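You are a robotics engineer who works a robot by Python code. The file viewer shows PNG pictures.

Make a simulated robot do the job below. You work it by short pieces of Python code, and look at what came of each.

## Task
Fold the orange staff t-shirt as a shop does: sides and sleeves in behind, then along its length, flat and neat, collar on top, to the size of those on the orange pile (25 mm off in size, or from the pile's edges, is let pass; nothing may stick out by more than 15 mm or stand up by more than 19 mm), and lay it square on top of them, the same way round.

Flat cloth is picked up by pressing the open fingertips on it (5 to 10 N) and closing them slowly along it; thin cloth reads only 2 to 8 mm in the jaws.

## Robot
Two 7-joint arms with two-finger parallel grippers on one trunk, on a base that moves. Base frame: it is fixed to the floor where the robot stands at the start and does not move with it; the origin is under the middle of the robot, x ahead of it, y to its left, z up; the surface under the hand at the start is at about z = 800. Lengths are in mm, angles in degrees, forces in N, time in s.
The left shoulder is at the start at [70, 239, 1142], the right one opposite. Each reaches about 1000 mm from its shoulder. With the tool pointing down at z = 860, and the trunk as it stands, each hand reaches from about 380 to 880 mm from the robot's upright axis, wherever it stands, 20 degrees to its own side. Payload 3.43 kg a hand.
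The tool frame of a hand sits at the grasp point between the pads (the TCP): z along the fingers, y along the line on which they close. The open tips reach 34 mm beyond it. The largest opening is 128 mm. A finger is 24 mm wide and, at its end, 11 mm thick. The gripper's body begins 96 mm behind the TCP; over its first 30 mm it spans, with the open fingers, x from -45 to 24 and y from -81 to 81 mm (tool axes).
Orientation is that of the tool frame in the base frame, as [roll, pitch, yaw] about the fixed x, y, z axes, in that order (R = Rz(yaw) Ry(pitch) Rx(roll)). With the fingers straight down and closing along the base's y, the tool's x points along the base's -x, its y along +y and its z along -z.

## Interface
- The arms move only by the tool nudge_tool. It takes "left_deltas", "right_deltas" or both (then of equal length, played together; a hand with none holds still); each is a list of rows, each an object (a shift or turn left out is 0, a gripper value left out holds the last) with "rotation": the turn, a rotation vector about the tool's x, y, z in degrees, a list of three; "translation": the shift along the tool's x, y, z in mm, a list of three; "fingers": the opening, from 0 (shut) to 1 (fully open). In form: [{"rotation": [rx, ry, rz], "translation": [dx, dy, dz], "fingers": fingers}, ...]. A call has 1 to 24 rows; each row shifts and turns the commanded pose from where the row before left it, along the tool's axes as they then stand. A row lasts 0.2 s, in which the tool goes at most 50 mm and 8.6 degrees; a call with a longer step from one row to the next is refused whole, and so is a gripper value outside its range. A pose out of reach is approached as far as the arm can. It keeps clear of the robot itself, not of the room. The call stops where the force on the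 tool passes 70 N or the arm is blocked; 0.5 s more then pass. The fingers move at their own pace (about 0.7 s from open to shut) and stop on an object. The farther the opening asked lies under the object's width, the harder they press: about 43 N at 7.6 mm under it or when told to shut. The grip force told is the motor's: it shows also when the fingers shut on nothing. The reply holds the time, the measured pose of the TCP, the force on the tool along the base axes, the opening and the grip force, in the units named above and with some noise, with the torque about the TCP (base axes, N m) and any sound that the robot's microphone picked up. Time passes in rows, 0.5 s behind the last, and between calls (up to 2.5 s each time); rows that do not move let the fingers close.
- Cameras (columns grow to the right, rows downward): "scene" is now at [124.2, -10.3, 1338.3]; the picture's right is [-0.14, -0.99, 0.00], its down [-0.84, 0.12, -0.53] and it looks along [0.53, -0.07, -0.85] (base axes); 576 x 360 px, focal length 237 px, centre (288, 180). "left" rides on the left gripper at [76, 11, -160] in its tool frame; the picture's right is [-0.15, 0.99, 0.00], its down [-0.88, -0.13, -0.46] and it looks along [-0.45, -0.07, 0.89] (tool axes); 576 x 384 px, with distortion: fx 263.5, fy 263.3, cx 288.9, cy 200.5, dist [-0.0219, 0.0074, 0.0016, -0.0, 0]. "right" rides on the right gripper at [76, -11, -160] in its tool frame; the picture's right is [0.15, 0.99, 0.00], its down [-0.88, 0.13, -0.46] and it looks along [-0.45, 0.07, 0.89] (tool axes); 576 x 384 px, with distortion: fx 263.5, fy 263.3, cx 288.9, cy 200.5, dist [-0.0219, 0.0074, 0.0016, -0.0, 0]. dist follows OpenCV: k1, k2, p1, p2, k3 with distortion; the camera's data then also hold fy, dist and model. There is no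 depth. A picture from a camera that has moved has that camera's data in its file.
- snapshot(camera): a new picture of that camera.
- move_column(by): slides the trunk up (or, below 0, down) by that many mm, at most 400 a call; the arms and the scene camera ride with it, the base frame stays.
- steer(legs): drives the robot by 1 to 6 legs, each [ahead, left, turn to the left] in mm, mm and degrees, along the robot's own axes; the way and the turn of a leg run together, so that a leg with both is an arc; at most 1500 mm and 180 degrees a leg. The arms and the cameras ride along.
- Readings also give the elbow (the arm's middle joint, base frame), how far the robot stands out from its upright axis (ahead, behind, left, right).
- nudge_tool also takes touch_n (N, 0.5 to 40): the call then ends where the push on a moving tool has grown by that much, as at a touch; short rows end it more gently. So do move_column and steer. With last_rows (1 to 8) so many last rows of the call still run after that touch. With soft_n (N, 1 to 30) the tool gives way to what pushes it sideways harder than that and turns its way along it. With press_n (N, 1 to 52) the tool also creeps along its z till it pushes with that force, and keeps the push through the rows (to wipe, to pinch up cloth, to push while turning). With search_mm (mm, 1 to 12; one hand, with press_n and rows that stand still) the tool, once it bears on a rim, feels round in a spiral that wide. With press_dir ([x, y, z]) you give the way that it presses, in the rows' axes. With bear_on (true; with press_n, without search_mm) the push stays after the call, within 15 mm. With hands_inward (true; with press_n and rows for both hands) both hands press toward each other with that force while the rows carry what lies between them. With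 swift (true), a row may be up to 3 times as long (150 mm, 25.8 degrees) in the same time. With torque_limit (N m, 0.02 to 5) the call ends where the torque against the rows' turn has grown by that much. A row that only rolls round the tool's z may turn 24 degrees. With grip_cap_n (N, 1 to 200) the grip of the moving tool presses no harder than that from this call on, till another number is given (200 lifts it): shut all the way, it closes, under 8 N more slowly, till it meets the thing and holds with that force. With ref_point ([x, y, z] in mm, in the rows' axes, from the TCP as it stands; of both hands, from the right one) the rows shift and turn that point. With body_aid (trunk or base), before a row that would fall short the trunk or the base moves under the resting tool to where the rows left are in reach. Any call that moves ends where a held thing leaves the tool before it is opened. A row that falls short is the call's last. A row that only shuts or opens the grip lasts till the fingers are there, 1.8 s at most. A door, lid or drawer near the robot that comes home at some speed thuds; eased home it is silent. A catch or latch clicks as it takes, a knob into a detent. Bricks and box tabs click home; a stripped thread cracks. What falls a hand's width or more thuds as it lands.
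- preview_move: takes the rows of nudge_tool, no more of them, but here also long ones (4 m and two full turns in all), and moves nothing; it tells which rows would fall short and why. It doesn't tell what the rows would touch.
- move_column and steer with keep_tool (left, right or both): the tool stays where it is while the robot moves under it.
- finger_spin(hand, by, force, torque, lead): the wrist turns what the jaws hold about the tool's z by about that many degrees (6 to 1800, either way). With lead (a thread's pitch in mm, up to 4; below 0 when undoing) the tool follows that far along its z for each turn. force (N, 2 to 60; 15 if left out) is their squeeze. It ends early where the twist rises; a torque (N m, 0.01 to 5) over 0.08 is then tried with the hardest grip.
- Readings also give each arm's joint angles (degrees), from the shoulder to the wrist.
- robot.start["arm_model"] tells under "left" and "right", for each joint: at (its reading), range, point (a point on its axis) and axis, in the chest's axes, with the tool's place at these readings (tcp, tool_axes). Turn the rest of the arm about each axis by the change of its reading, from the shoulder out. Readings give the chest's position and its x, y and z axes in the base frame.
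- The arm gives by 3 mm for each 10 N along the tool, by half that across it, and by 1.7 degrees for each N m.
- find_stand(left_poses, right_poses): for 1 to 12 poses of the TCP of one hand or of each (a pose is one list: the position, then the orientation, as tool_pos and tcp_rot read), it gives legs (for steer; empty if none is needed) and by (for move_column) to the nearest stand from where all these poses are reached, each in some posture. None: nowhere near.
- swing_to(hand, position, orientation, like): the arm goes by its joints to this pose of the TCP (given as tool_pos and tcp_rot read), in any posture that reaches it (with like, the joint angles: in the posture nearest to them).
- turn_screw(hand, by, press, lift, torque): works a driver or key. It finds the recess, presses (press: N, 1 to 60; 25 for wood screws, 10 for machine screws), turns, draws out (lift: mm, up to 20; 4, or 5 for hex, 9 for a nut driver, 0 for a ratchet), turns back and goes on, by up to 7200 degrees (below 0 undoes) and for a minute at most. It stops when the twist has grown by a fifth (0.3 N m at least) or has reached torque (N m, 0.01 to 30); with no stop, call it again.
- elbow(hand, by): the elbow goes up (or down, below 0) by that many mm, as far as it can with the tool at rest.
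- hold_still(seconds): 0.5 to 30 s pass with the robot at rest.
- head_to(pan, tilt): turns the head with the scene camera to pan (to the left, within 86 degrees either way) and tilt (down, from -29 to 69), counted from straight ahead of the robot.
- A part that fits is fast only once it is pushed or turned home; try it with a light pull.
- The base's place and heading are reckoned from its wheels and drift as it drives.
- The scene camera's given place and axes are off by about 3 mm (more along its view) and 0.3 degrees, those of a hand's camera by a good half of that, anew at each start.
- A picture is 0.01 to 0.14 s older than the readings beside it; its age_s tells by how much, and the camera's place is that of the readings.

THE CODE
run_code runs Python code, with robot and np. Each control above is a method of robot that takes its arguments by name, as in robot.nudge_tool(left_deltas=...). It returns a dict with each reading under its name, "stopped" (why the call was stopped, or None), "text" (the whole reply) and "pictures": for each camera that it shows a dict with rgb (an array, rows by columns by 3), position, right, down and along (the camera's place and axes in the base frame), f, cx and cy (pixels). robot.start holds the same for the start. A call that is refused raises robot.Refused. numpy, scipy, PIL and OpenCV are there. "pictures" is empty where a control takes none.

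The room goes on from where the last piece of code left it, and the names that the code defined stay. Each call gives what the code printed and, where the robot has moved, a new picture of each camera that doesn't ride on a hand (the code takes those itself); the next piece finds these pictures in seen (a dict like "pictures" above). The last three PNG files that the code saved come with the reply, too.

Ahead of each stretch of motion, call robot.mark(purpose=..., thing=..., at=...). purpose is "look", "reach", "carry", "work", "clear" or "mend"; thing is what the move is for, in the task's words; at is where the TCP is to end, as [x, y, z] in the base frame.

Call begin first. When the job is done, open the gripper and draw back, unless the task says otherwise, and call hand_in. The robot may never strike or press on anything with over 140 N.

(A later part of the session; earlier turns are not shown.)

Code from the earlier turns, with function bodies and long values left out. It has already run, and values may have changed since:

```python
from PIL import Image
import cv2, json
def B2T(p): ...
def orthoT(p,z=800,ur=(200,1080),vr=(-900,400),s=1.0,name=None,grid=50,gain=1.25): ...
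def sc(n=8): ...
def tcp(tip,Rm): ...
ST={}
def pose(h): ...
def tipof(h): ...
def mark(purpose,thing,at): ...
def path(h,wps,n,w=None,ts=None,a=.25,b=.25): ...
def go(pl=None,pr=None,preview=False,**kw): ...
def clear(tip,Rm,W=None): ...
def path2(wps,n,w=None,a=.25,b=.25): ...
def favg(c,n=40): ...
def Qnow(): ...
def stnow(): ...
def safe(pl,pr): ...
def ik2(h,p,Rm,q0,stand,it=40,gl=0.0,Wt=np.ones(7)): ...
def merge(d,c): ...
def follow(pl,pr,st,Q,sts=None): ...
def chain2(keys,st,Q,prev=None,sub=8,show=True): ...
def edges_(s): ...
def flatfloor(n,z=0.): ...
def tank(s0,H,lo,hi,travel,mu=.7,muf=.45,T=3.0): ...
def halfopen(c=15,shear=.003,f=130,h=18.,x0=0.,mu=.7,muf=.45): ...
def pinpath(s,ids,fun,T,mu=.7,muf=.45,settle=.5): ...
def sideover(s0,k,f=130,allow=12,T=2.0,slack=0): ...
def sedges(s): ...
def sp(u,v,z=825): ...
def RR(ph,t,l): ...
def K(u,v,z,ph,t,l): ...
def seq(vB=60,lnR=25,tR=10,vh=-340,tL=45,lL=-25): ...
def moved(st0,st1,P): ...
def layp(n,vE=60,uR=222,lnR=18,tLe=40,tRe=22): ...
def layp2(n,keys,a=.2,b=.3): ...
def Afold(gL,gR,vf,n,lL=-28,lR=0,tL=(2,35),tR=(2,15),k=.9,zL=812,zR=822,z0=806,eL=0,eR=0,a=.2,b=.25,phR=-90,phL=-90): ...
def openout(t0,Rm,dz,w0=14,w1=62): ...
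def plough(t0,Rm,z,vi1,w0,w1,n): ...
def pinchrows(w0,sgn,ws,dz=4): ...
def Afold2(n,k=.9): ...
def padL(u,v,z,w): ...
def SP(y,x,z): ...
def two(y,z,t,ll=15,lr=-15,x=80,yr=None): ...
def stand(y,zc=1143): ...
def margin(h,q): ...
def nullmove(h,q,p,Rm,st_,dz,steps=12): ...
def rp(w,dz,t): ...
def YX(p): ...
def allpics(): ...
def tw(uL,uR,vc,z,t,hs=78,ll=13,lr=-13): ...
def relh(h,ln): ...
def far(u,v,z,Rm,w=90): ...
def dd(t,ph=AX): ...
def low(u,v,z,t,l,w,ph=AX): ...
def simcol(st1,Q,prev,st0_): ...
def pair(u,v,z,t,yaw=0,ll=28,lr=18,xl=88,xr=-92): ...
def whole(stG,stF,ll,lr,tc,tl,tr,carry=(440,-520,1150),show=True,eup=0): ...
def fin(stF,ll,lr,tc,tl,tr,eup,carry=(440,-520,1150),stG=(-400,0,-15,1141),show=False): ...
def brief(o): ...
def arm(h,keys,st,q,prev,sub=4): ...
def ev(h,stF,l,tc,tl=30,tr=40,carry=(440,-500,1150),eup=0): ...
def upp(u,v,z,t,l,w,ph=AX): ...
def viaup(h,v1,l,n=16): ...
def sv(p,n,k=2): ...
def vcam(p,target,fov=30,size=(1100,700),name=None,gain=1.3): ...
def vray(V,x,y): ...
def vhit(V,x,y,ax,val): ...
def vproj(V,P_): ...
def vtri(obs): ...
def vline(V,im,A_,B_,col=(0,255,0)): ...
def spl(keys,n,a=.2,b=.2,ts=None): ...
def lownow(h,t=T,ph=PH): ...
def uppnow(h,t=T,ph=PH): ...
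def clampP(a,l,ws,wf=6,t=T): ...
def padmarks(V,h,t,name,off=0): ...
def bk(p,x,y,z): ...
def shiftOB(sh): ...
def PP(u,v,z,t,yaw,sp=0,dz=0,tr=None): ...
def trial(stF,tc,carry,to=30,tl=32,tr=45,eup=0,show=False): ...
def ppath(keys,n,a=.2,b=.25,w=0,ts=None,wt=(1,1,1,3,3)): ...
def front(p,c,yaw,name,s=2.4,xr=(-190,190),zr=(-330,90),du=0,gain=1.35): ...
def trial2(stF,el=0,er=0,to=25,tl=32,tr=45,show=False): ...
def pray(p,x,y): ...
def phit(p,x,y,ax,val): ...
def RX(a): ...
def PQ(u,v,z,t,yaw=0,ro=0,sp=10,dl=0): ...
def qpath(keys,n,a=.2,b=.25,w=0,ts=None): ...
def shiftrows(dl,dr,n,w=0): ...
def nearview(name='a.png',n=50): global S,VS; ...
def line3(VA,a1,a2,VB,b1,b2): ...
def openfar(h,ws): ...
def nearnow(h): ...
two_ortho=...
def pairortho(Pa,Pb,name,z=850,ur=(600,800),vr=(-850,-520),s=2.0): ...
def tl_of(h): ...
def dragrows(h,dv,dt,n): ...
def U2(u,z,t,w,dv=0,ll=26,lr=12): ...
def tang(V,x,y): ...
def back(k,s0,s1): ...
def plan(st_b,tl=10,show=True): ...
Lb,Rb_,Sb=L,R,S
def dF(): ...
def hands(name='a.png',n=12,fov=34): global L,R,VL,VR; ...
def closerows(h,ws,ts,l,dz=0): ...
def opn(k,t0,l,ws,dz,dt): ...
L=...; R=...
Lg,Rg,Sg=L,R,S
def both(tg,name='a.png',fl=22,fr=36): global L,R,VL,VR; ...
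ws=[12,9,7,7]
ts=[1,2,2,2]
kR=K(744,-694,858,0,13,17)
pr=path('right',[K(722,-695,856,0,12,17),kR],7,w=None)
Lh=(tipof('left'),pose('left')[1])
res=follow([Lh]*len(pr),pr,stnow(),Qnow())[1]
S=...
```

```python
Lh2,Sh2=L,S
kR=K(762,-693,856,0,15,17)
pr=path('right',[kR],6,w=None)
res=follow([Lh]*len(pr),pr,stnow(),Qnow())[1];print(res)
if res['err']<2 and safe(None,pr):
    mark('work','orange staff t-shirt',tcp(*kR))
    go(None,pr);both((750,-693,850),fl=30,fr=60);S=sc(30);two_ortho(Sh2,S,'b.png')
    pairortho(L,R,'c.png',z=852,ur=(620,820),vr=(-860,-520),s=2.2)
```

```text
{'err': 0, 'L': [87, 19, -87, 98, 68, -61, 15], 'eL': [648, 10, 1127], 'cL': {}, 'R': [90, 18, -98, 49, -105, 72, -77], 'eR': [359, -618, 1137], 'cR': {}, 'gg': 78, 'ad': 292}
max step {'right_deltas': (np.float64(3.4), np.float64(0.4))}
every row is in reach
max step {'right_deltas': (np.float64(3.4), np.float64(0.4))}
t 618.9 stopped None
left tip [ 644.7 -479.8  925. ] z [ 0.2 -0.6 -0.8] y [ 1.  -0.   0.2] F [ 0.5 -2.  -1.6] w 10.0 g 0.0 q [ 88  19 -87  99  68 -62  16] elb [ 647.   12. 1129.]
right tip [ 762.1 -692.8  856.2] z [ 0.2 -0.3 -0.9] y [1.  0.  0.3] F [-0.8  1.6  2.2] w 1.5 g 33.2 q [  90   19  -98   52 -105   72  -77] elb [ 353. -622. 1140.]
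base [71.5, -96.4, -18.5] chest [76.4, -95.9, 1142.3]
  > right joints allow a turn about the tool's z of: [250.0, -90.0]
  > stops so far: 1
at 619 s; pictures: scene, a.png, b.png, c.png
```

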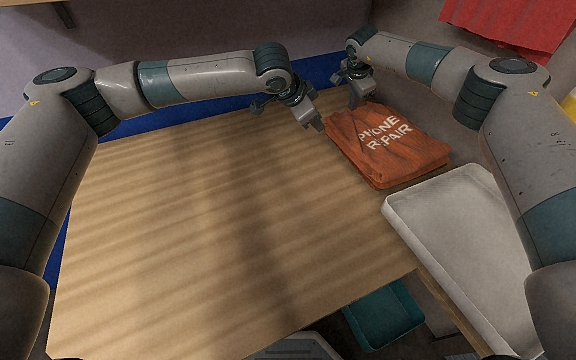

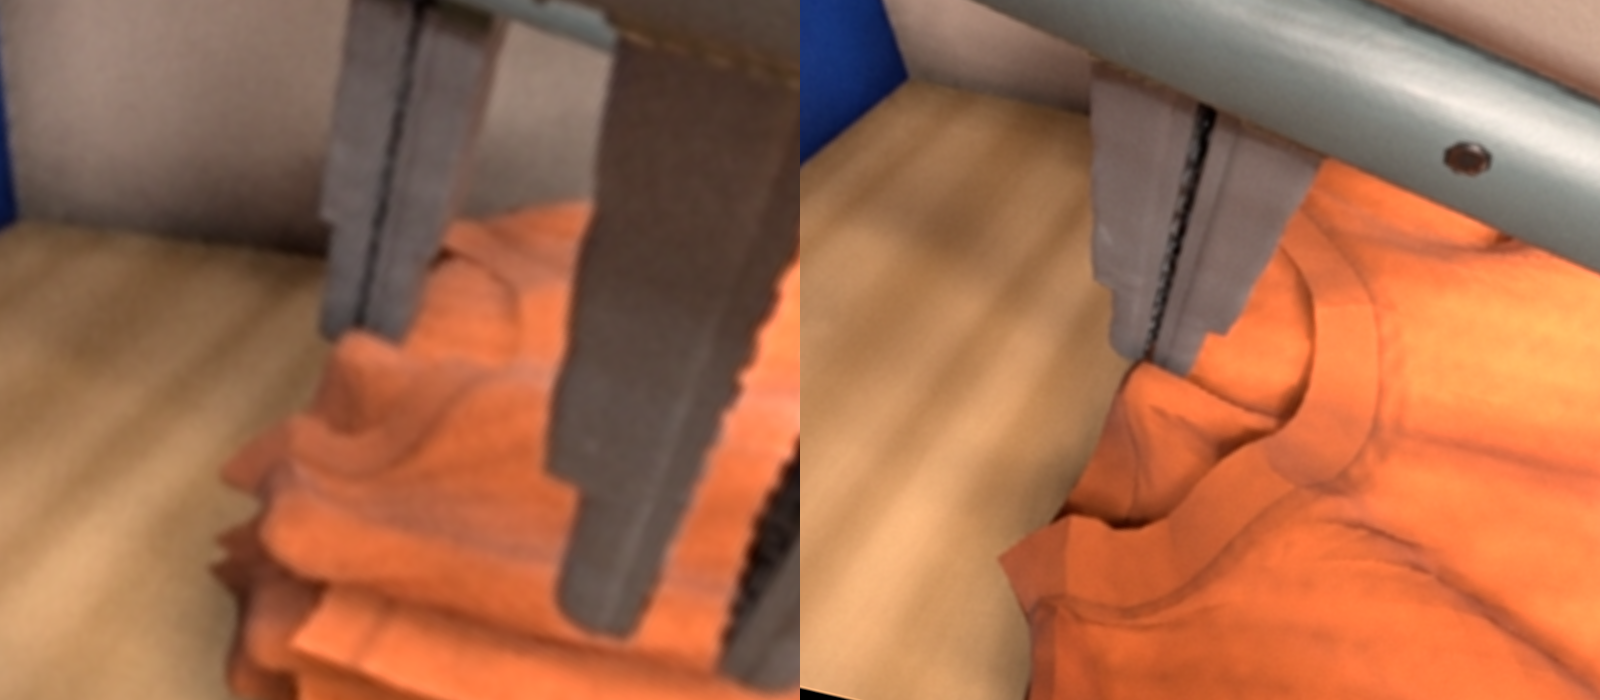

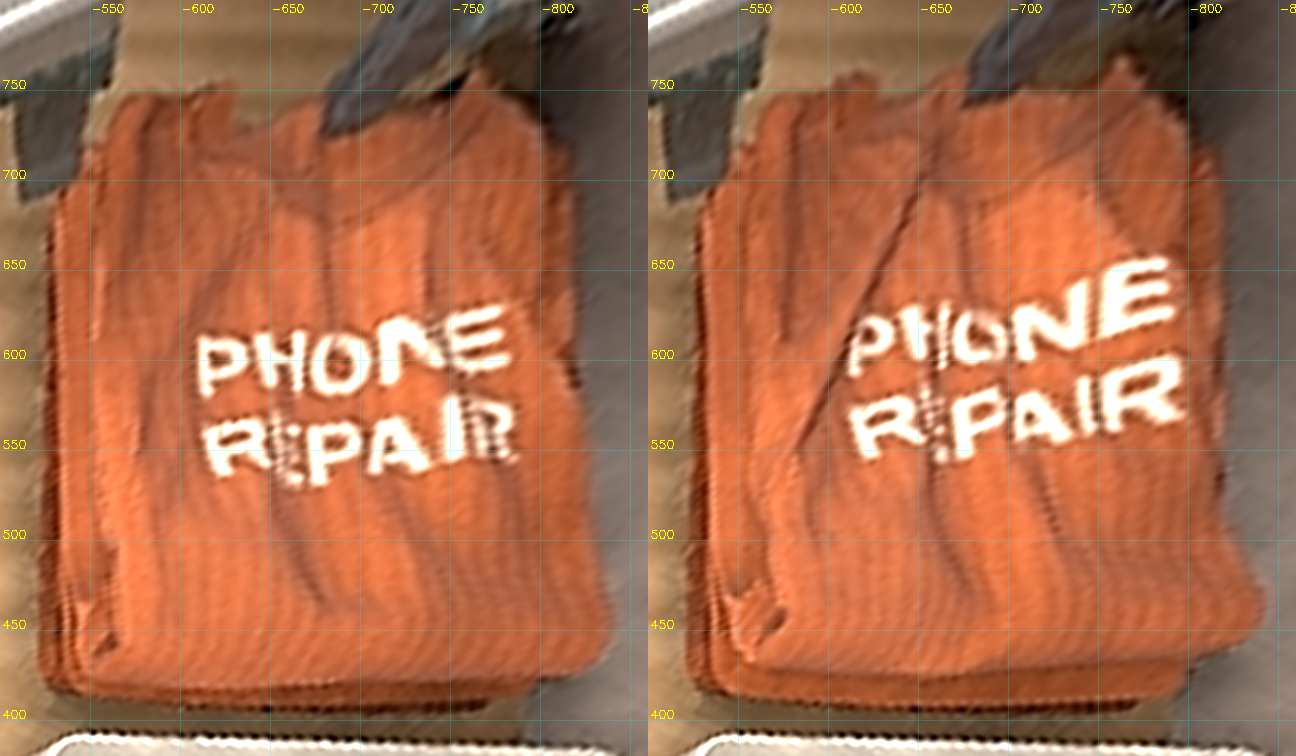

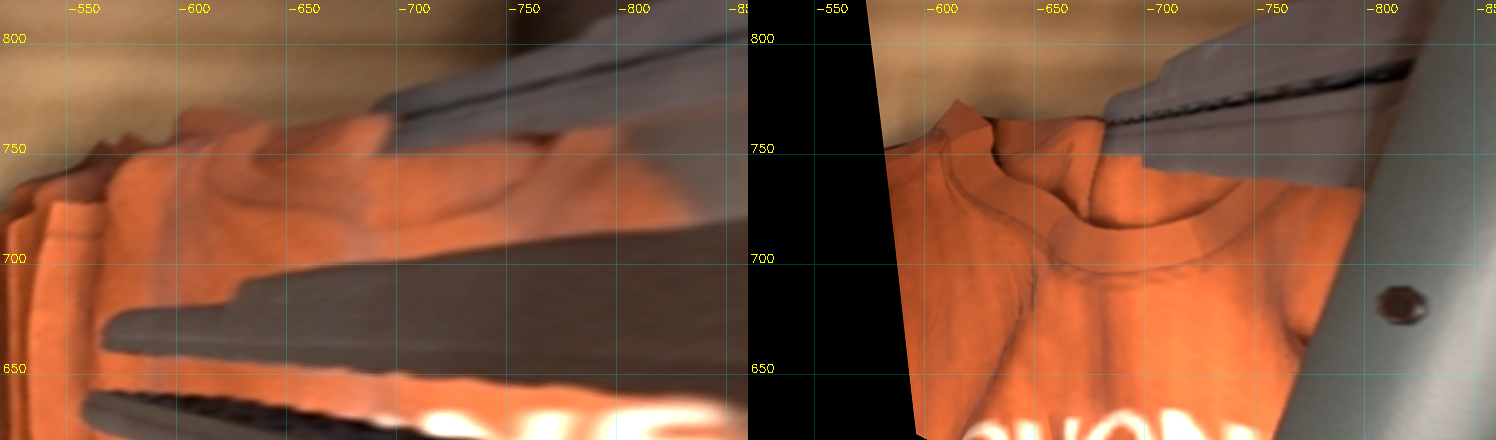

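```python
k0=(tipof('right'),pose('right')[1])
pr=opn(k0,15,17,[9,16,24,30],[0,0,2,6],[0,.5,1,1.5])
kR=K(745,-700,925,0,18,15)
pr+=[(a,b,30) for a,b,_ in path2([pr[-1][:2],K(770,-694,890,0,18,16),kR],7,a=.15,b=.4)]
res=follow([Lh]*len(pr),pr,stnow(),Qnow())[1];print(res)
Sh3=S
if res['err']<2 and min(list(res['cR'].values())+[99])>8 and safe(None,pr):
    mark('clear','orange staff t-shirt',tcp(*kR))
    go(None,pr);L=favg('left',30);R=favg('right',20);S=sc(50);two_ortho(Sh3,S,'b.png')
    pairortho(L,R,'c.png',z=852,ur=(620,820),vr=(-860,-520),s=2.2);sv(R,'a.png')
```

```text
{'err': 0, 'L': [87, 19, -87, 98, 68, -61, 15], 'eL': [648, 10, 1127], 'cL': {}, 'R': [95, 24, -95, 58, -103, 75, -76], 'eR': [327, -652, 1174], 'cR': {'wrist-shelf': 28, 'fore-shelf': 27}, 'gg': 81, 'ad': 290}
max step {'right_deltas': (np.float64(12.6), np.float64(0.9))}
every row is in reach
max step {'right_deltas': (np.float64(12.6), np.float64(0.9))}
t 621.6 stopped None
left tip [ 644.7 -479.9  924.9] z [ 0.2 -0.6 -0.8] y [ 1.  -0.   0.2] F [-0.8 -3.2 -1.6] w 10.0 g 0.0 q [ 88  19 -87  99  68 -62  16] elb [ 647.   12. 1129.]
right tip [ 745.  -700.1  924.9] z [ 0.3 -0.3 -0.9] y [ 0.9 -0.   0.3] F [-0.5  2.2  1.7] w 29.6 g 0.0 q [  95   25  -95   60 -103   75  -75] elb [ 322. -654. 1176.]
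base [71.5, -96.4, -18.5] chest [76.2, -96.1, 1142.3]
  > right joints allow a turn about the tool's z of: [250.0, -90.0]
  > stops so far: 1
at 622 s; pictures: scene, b.png, c.png, a.png
```

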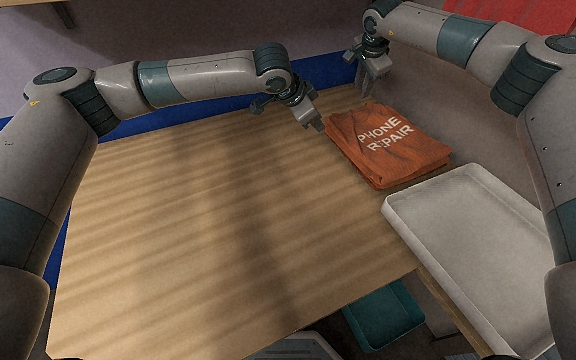

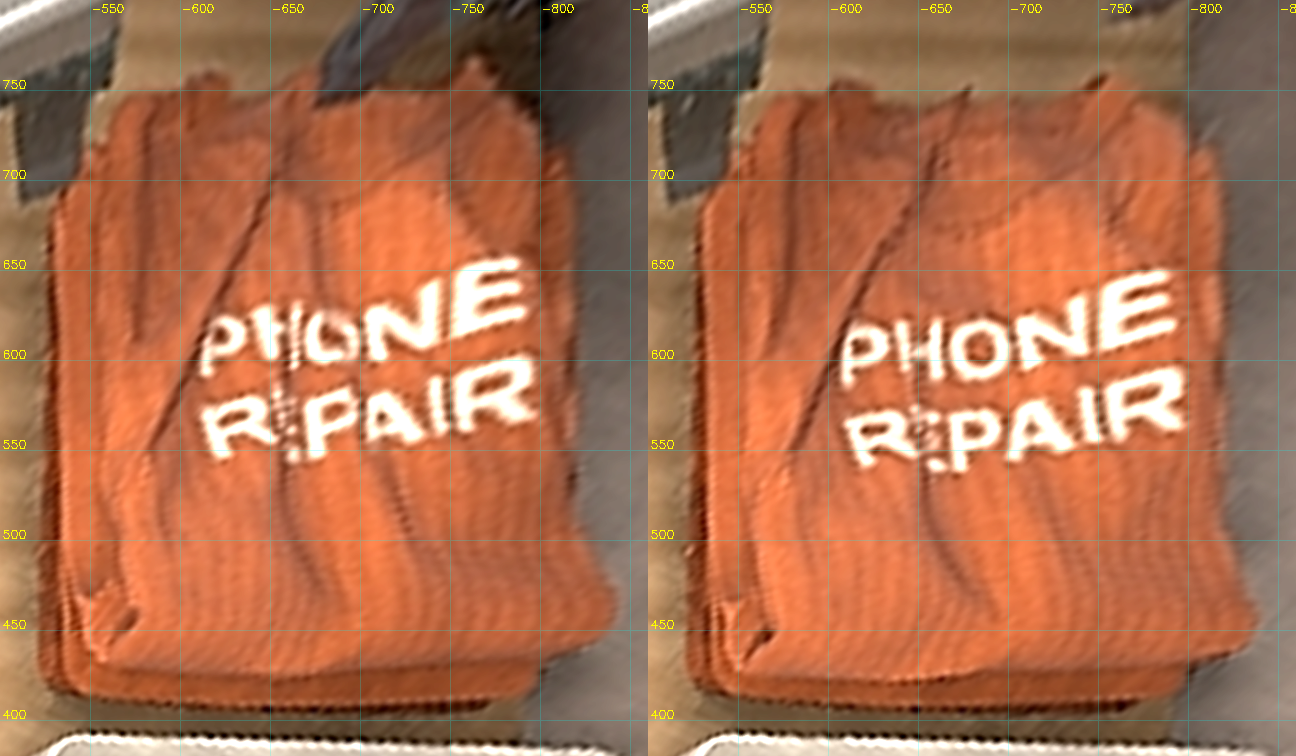

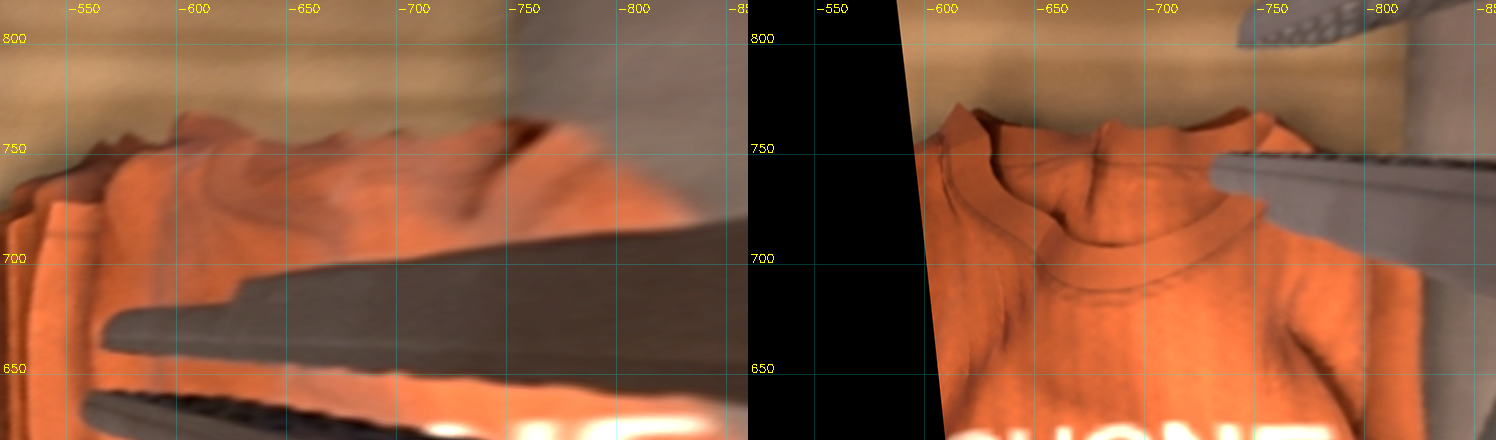

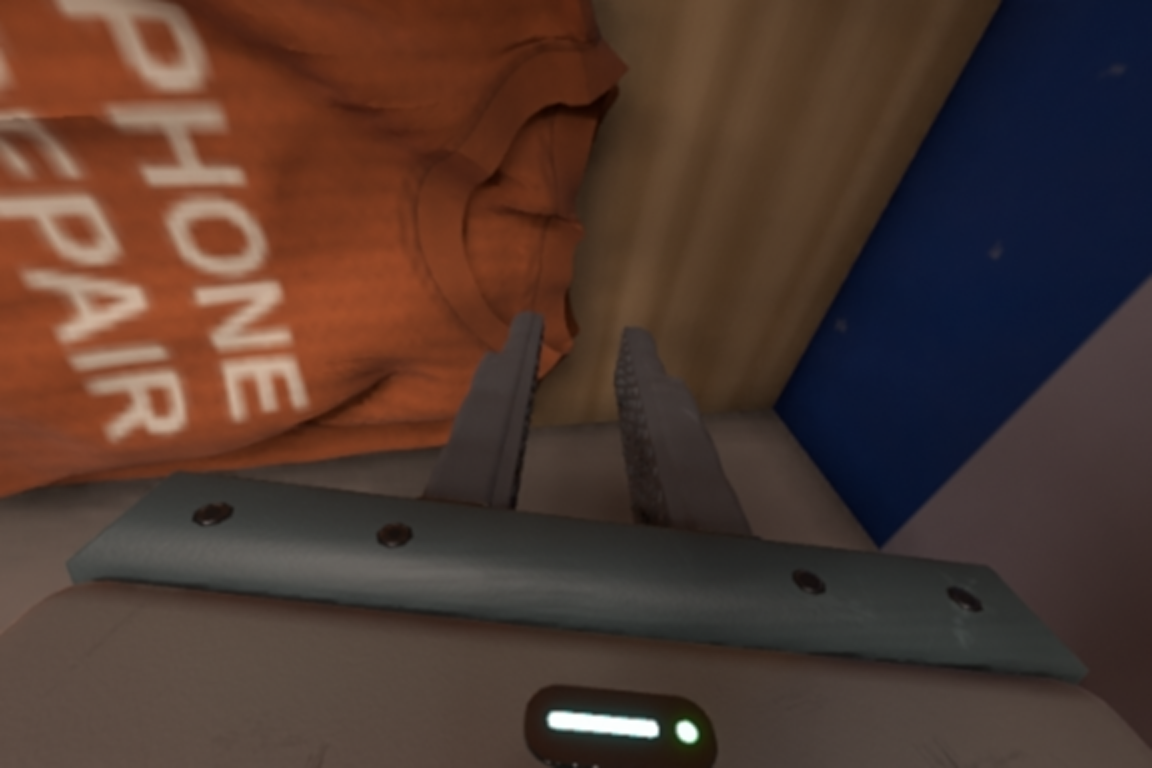

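```python
Li,Ri,Si=L,R,S
from scipy import ndimage as ndi
def samp(p,U,V_,Z):
    C=B2T(p['position']);D=np.stack([U-C[0],V_-C[1],Z-C[2]],-1)
    a,b,c=[D@B2T(p[k]) for k in('right','down','along')];x,y=a/c,b/c
    if p.get('dist') is not None:
        k1,k2,p1,p2,_=p['dist'];r2=x*x+y*y;s=1+k1*r2+k2*r2*r2;x,y=x*s+2*p1*x*y+p2*(r2+2*x*x),y*s+p1*(r2+2*y*y)+2*p2*x*y
    src=p.get('f_rgb',p['rgb']).astype(np.float32)
    return cv2.remap(src,(x*p['f']+p['cx']).astype(np.float32),(y*p.get('fy',p['f'])+p['cy']).astype(np.float32),cv2.INTER_CUBIC)
def sweep(Pa,Pb,ur=(410,790),vr=(-850,-530),zs=np.arange(835,905,1.),sig=9,hp=8,bl=(1.5,1.5)):
    U,V_=np.meshgrid(np.arange(ur[1],ur[0],-1.),np.arange(vr[1],vr[0],-1.),indexing='ij');out=[]
    for z in zs:
        g=[];m=1
        for p,b in zip((Pa,Pb),bl):
            im=samp(p,U,V_,U*0+z);mk=(im[...,0]>1.12*im[...,2])&(im[...,0]>25);x=np.log(im.sum(-1)+10)
            x=ndi.gaussian_filter(x,b);x=x-ndi.gaussian_filter(x,hp);g.append(x);m=m*ndi.binary_erosion(mk,iterations=3)
        f=lambda a:ndi.gaussian_filter(a*m,sig)
        out.append(f(g[0]*g[1])/np.sqrt(f(g[0]**2)*f(g[1]**2)+1e-9)*(f(m*1.)>.4))
    out=np.array(out);return U,V_,zs[out.argmax(0)],out.max(0)
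def showh(Pa,res,name,thr=.6,step=20,sc_=2.6):
    U,V_,Z,Cf=res;im=samp(Pa,U,V_,np.where(Cf>thr,ndi.median_filter(Z,15),860)*0+860);im=np.clip(im*1.7,0,255).astype(np.uint8);im=cv2.resize(im,None,fx=sc_,fy=sc_,interpolation=cv2.INTER_CUBIC)
    for i in range(10,U.shape[0],step):
        for j in range(10,U.shape[1],step):
            if Cf[i,j]>thr: cv2.putText(im,str(int(Z[i,j]-800)),(int(j*sc_)-9,int(i*sc_)+5),0,.48,(0,255,255) if Cf[i,j]>.8 else (0,0,160),1,cv2.LINE_AA)
    for i in range(0,U.shape[0]):
        if U[i,0]%50==0: cv2.putText(im,str(int(U[i,0])),(0,int(i*sc_)+5),0,.45,(255,255,0),1,cv2.LINE_AA)
    for j in range(0,U.shape[1]):
        if V_[0,j]%50==0: cv2.putText(im,str(int(V_[0,j])),(int(j*sc_)-15,12),0,.45,(255,255,0),1,cv2.LINE_AA)
    if name: Image.fromarray(im).save(name)
    return im
a=showh(Si,sweep(Si,Ri,bl=(1,2.5)),None);b=showh(Si,sweep(Si,Li,bl=(1.5,1.5)),None)
Image.fromarray(np.hstack([a,b])).save('a.png')
sv(Li,'b.png')
```

```text
code346:16: RuntimeWarning: invalid value encountered in log
  im=samp(p,U,V_,U*0+z);mk=(im[...,0]>1.12*im[...,2])&(im[...,0]>25);x=np.log(im.sum(-1)+10)
at 622 s; pictures: a.png, b.png
```

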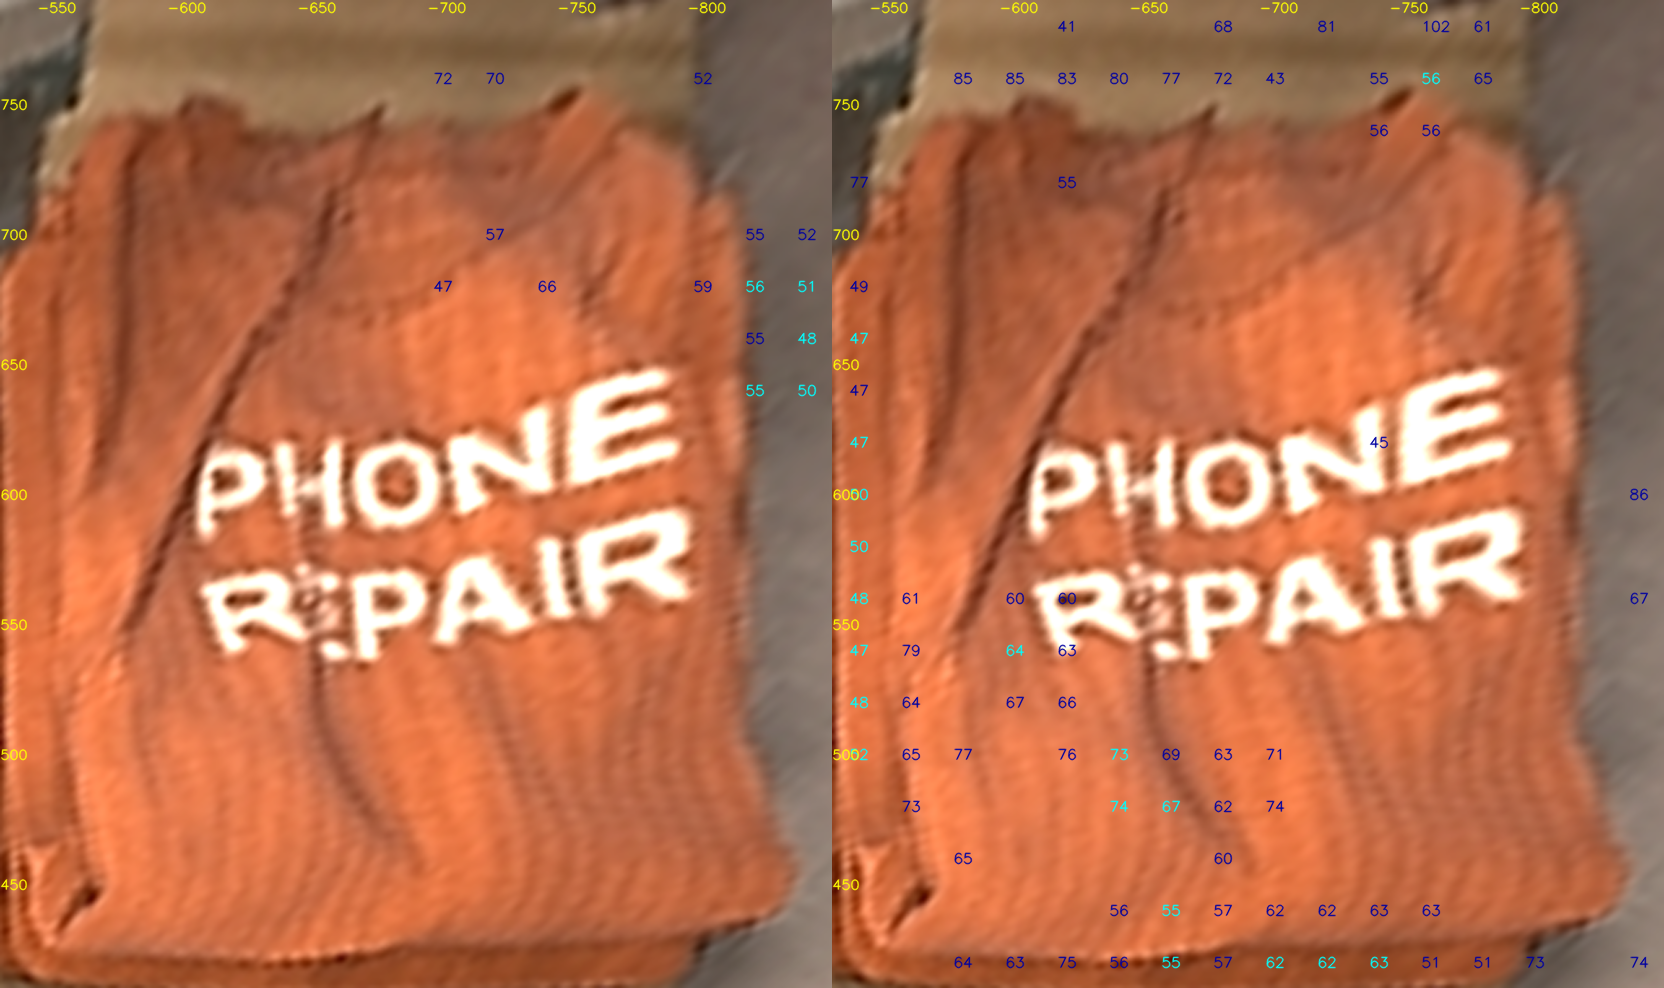

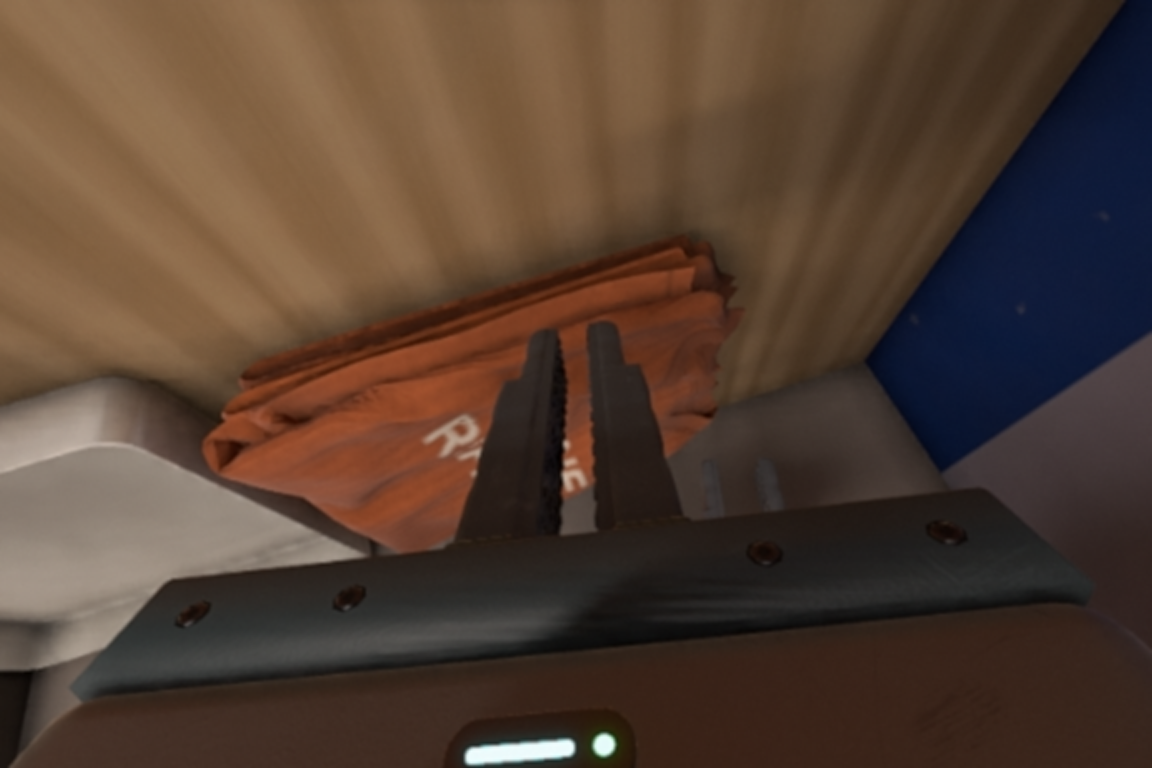

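```python
def sweep(Pa,Pb,ur=(410,790),vr=(-850,-530),zs=np.arange(838,900,1.),sig=8,hp=8,bl=(1.5,1.5)):
    U,V_=np.meshgrid(np.arange(ur[1],ur[0],-1.),np.arange(vr[1],vr[0],-1.),indexing='ij');out=[]
    for z in zs:
        g=[];m=1
        for p,b in zip((Pa,Pb),bl):
            im=np.clip(samp(p,U,V_,U*0+z),0,255);mk=(im[...,0]>1.05*im[...,2])&(im[...,0]>25);mk=ndi.binary_closing(mk,iterations=2);x=np.log(im.sum(-1)+10)
            x=ndi.gaussian_filter(x,b);x=x-ndi.gaussian_filter(x,hp);g.append(x);m=m*ndi.binary_erosion(mk,iterations=3)
        f=lambda a:ndi.gaussian_filter(a*m,sig)
        out.append(f(g[0]*g[1])/np.sqrt(f(g[0]**2)*f(g[1]**2)+1e-9)*(f(m*1.)>.4))
    out=np.array(out);return U,V_,zs[out.argmax(0)],out.max(0)
a=showh(Si,sweep(Si,Ri,bl=(1,2.5)),None);b=showh(Sg,sweep(Sg,Rg,bl=(1,2.5)),None)
Image.fromarray(np.hstack([a,b])).save('a.png')
a=showh(Sb,sweep(Sb,Rb_,bl=(1,2.5)),None);b=showh(Sb,sweep(Sb,Lb,bl=(1,2)),None)
Image.fromarray(np.hstack([a,b])).save('b.png')
```

```text
at 622 s; pictures: a.png, b.png
```

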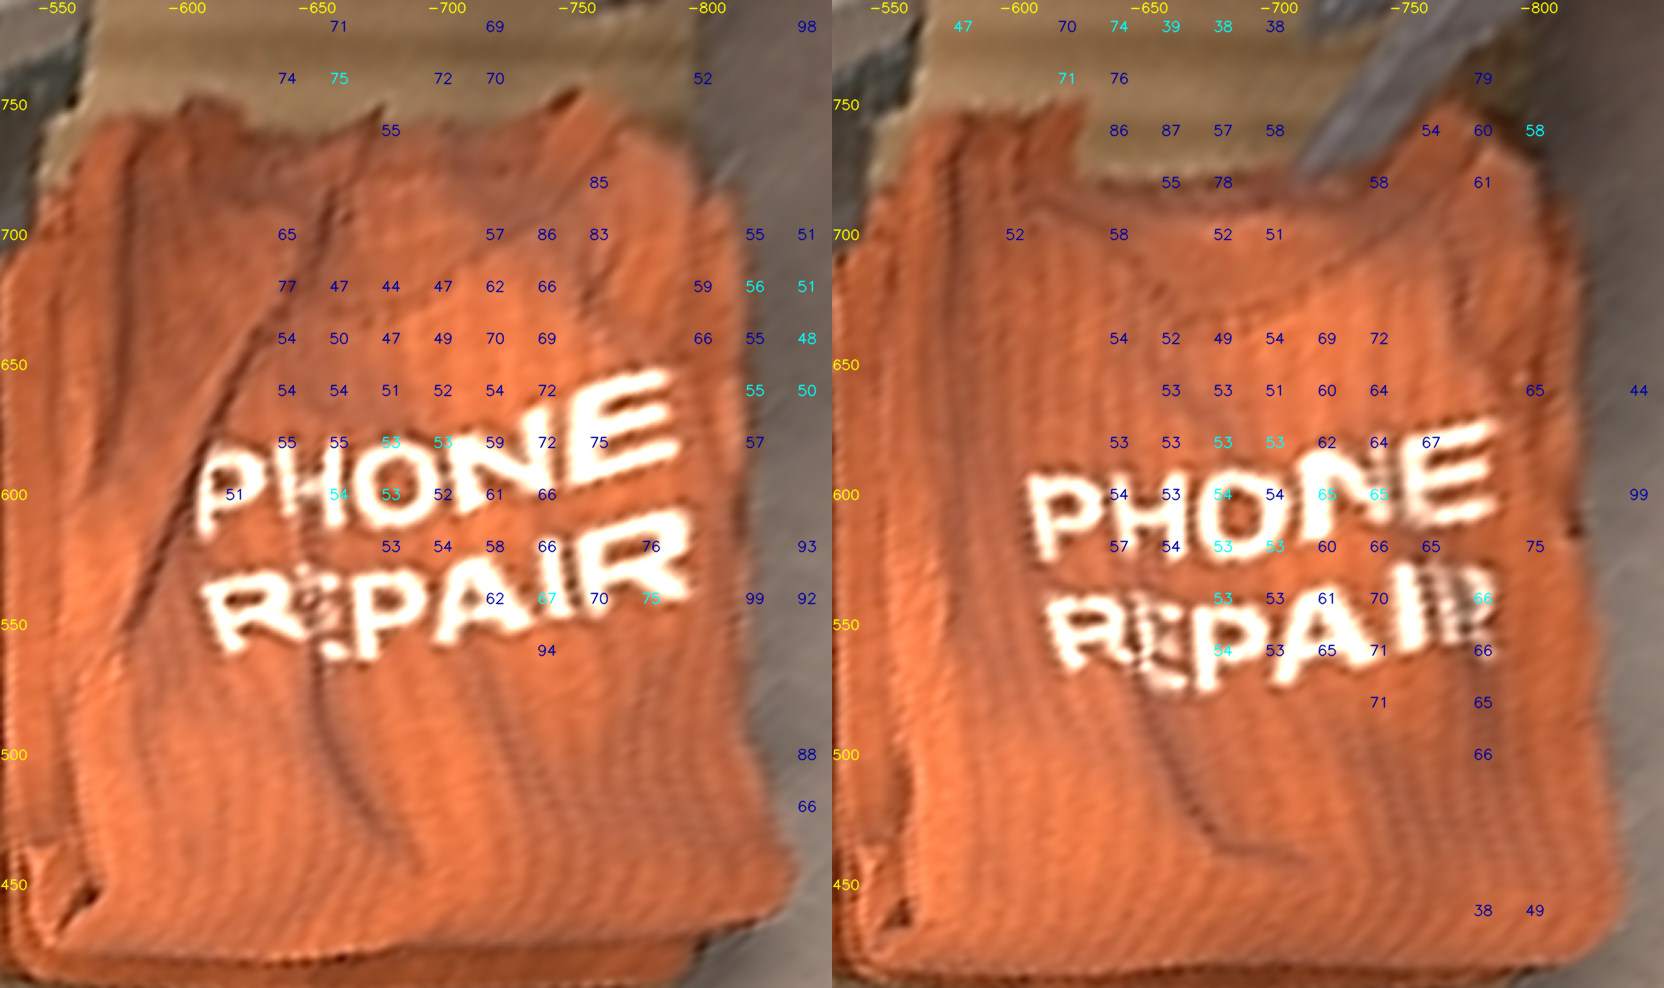

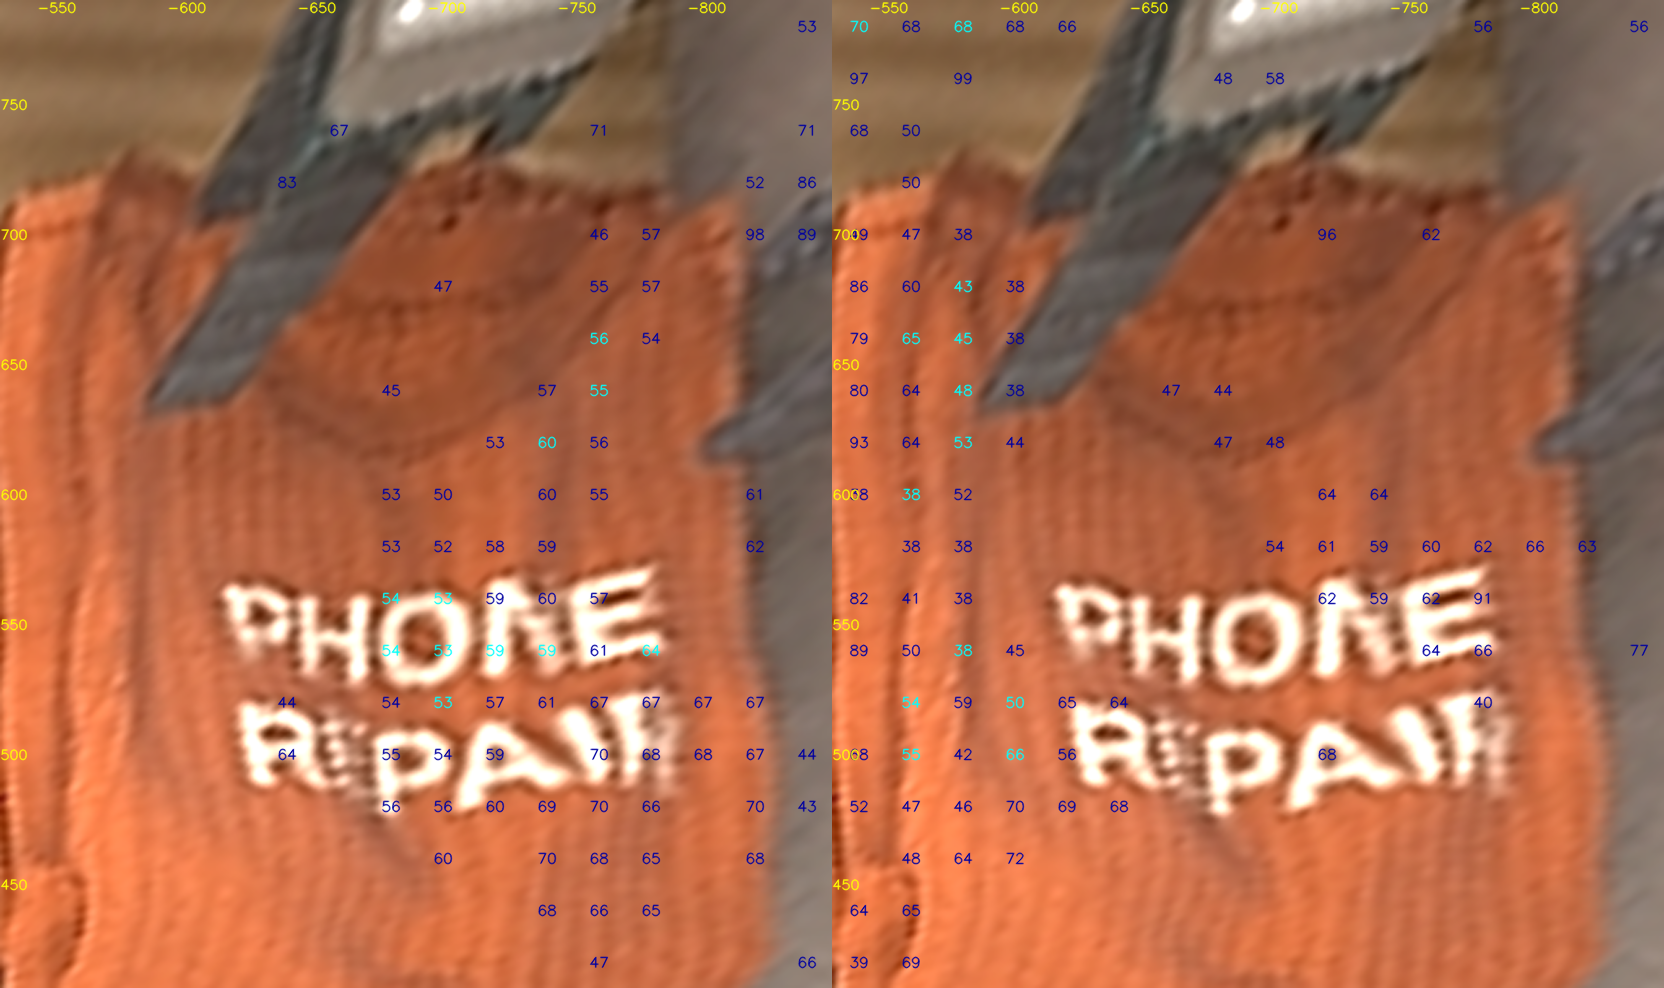

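```python
Lh=(tipof('left'),pose('left')[1])
print('right hand')
for u,v in((690,-775),(640,-780),(590,-790),(540,-795)):
  for t,l in((2,14),(2,20)):
    chain2([(f'{u} {t} {l}',K(600,-430,930,0,12,35),K(u,v,853,5,t,l))],stnow(),Qnow(),sub=10)
print('left hand')
Rp_=K(745,-790,925,0,18,15)
def solo(h,k,st,Q,prev):
    q=Q[0 if h=='left' else 1];em=0;c={}
    for x in path2([prev,k],12,a=0,b=0):
        q,e,W=ik2(h,tcp(*x[:2]),x[1],q,st);em=max(em,e);merge(c,clear(*x[:2],W))
    return round(em),np.round(q).astype(int).tolist(),np.round(W[3]).astype(int).tolist(),c
for u,v in((680,-775),(590,-790),(520,-795),(460,-800),(450,-690),(450,-580),(600,-590)):
  for t,l in((2,14),(2,25)):
    print(u,v,t,l,solo('left',K(u,v,853,0,t,l),stnow(),Qnow(),Lh))
```

```text
right hand
690 2 14 err=0 L=[88, 25, -87, 112, 65, -65, 24] eL=[653, 48, 1131] cL={} R=[90, 20, -97, 37, -98, 81, -101] eR=[347, -631, 1138] cR={'wrist-shelf': 33, 'fore-shelf': 32, 'fore-red': 34, 'wrist-red': 40} gg=119 ad=322
690 2 20 err=0 L=[88, 25, -87, 112, 65, -65, 24] eL=[653, 48, 1131] cL={} R=[90, 22, -100, 45, -102, 79, -94] eR=[340, -640, 1142] cR={'wrist-shelf': 33, 'fore-shelf': 32} gg=116 ad=320
640 2 14 err=0 L=[88, 25, -87, 112, 65, -65, 24] eL=[653, 48, 1131] cL={} R=[91, 31, -99, 57, -99, 81, -92] eR=[290, -686, 1147] cR={'wrist-shelf': 34, 'fore-shelf': 33, 'elbow-yellow': 20, 'upper-yellow': 23, 'wrist-red': 23, 'fore-red': 22, 'fore-yellow': 35} gg=120 ad=323
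640 2 20 err=0 L=[88, 25, -87, 112, 65, -65, 24] eL=[653, 48, 1131] cL={} R=[92, 31, -101, 62, -104, 80, -86] eR=[288, -688, 1151] cR={'wrist-shelf': 34, 'fore-shelf': 33, 'elbow-yellow': 19, 'upper-yellow': 22, 'fore-yellow': 36, 'fore-red': 41} gg=117 ad=320
590 2 14 err=0 L=[88, 25, -87, 112, 65, -65, 24] eL=[653, 48, 1131] cL={} R=[92, 39, -99, 69, -100, 81, -88] eR=[239, -721, 1152] cR={'wrist-shelf': 35, 'fore-shelf': 34, 'elbow-yellow': -13, 'upper-yellow': -10, 'fore-yellow': 2, 'fore-red': 7, 'wrist-red': 15} gg=121 ad=324
590 2 20 err=0 L=[88, 25, -87, 112, 65, -65, 24] eL=[653, 48, 1131] cL={} R=[93, 39, -102, 74, -105, 81, -82] eR=[239, -721, 1157] cR={'wrist-shelf': 36, 'fore-shelf': 35, 'elbow-yellow': -13, 'upper-yellow': -10, 'fore-yellow': 3, 'fore-red': 20, 'wrist-red': 42} gg=118 ad=322
540 2 14 err=0 L=[88, 25, -87, 112, 65, -65, 24] eL=[653, 48, 1131] cL={} R=[93, 46, -100, 80, -101, 82, -85] eR=[190, -745, 1156] cR={'wrist-shelf': 36, 'fore-shelf': 35, 'elbow-yellow': -38, 'upper-yellow': -35, 'fore-yellow': -21, 'fore-red': -3, 'wrist-red': 11, 'elbow-rail': 43, 'fore-red2': 35, 'wrist-red2': 42} gg=121 ad=325
540 2 20 err=0 L=[88, 25, -87, 112, 65, -65, 24] eL=[653, 48, 1131] cL={} R=[94, 46, -103, 84, -106, 82, -79] eR=[192, -744, 1160] cR={'wrist-shelf': 37, 'fore-shelf': 36, 'elbow-yellow': -37, 'upper-yellow': -34, 'fore-yellow': -20, 'fore-red': 11, 'elbow-rail': 40, 'wrist-red': 38, 'upper-rail': 43} gg=119 ad=322
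left hand
680 -775 2 14 (353, [85, -7, -87, 44, 97, -70, -46], [568, -172, 1113], {'wrist-red': 39})
680 -775 2 25 (239, [85, -23, -78, 2, 102, -65, -64], [487, -255, 1120], {})
590 -790 2 14 (303, [85, -18, -87, 18, 87, -74, -21], [514, -232, 1113], {'wrist-red': 16})
590 -790 2 25 (291, [87, -21, -78, 12, 92, -60, -45], [499, -247, 1132], {})
520 -795 2 14 (338, [86, -23, -86, 13, 86, -72, -22], [487, -256, 1121], {'wrist-red': 11, 'wrist-red2': 43})
520 -795 2 25 (357, [85, -23, -84, 11, 85, -62, -15], [486, -255, 1111], {})
460 -800 2 14 (472, [86, -23, -87, 10, 84, -74, -8], [487, -256, 1122], {'wrist-red': 8, 'wrist-red2': 38})
460 -800 2 25 (354, [84, -23, -86, 20, 82, -63, -5], [486, -255, 1107], {})
450 -690 2 14 (120, [86, -23, -89, 43, 82, -76, 7], [487, -256, 1120], {'grip-tray': 41})
450 -690 2 25 (0, [84, -20, -89, 60, 74, -67, 17], [501, -243, 1101], {'grip-tray': 41})
450 -580 2 14 (0, [87, -11, -91, 78, 80, -77, 25], [551, -195, 1121], {'grip-tray': 41})
450 -580 2 25 (0, [84, -5, -90, 90, 70, -70, 31], [578, -157, 1099], {'grip-tray': 41})
600 -590 2 14 (0, [87, -10, -90, 55, 85, -75, 0], [557, -188, 1122], {})
600 -590 2 25 (0, [84, -2, -88, 69, 79, -65, 6], [591, -138, 1102], {})
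at 622 s; pictures: none, as the robot has not moved
```

```python
for ll in(25,30,35):
    dl=K(712,-606,854,0,4,ll);dr=K(704,-778,852,0,4,15)
    print(ll)
    Q,prev,out=chain2([('hov',(dl[0]+[0,8,28],dl[1]),(dr[0]+[0,4,28],dr[1])),('press',dl,dr),('drag',K(716,-588,854,0,6,ll),K(712,-806,852,0,7,16))],stnow(),Qnow())
orthoT(Ri,858,(540,800),(-850,-590),4,'a.png',gain=2.4)
```

```text
25
hov err=0 L=[86, -7, -85, 43, 87, -66, -17] eL=[572, -169, 1122] cL={} R=[91, 18, -97, 33, -98, 81, -98] eR=[359, -617, 1151] cR={'wrist-shelf': 31, 'fore-shelf': 30, 'fore-red': 37} gg=48 ad=216
press err=0 L=[84, -9, -85, 38, 87, -64, -20] eL=[561, -181, 1106] cL={} R=[89, 17, -97, 31, -98, 79, -98] eR=[362, -613, 1134] cR={'fore-red': 37} gg=44 ad=211
drag err=0 L=[85, -4, -87, 47, 84, -63, -15] eL=[581, -154, 1106] cL={} R=[88, 16, -96, 25, -98, 75, -103] eR=[367, -607, 1130] cR={'fore-red': 23, 'wrist-red': 31} gg=49 ad=215
30
hov err=0 L=[85, -3, -84, 50, 86, -62, -15] eL=[589, -142, 1110] cL={} R=[91, 18, -97, 33, -98, 81, -98] eR=[359, -617, 1151] cR={'wrist-shelf': 31, 'fore-shelf': 30, 'fore-red': 37} gg=60 ad=237
press err=0 L=[83, -4, -84, 46, 85, -60, -17] eL=[580, -153, 1095] cL={} R=[89, 17, -97, 31, -98, 79, -98] eR=[362, -613, 1134] cR={'fore-red': 37} gg=56 ad=232
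drag err=0 L=[83, -1, -86, 54, 83, -59, -13] eL=[595, -129, 1095] cL={} R=[88, 16, -96, 25, -98, 75, -103] eR=[367, -607, 1130] cR={'fore-red': 23, 'wrist-red': 31} gg=61 ad=237
35
hov err=0 L=[83, 1, -83, 56, 84, -57, -13] eL=[601, -119, 1097] cL={} R=[91, 18, -97, 33, -98, 81, -98] eR=[359, -617, 1151] cR={'wrist-shelf': 31, 'fore-shelf': 30, 'fore-red': 37} gg=72 ad=258
press err=0 L=[81, -1, -84, 52, 84, -55, -15] eL=[593, -129, 1082] cL={} R=[89, 17, -97, 31, -98, 79, -98] eR=[362, -613, 1134] cR={'fore-red': 37} gg=68 ad=253
drag err=0 L=[81, 3, -85, 59, 81, -54, -12] eL=[605, -107, 1082] cL={} R=[88, 16, -96, 25, -98, 75, -103] eR=[367, -607, 1130] cR={'fore-red': 23, 'wrist-red': 31} gg=73 ad=258
at 622 s; pictures: a.png
```

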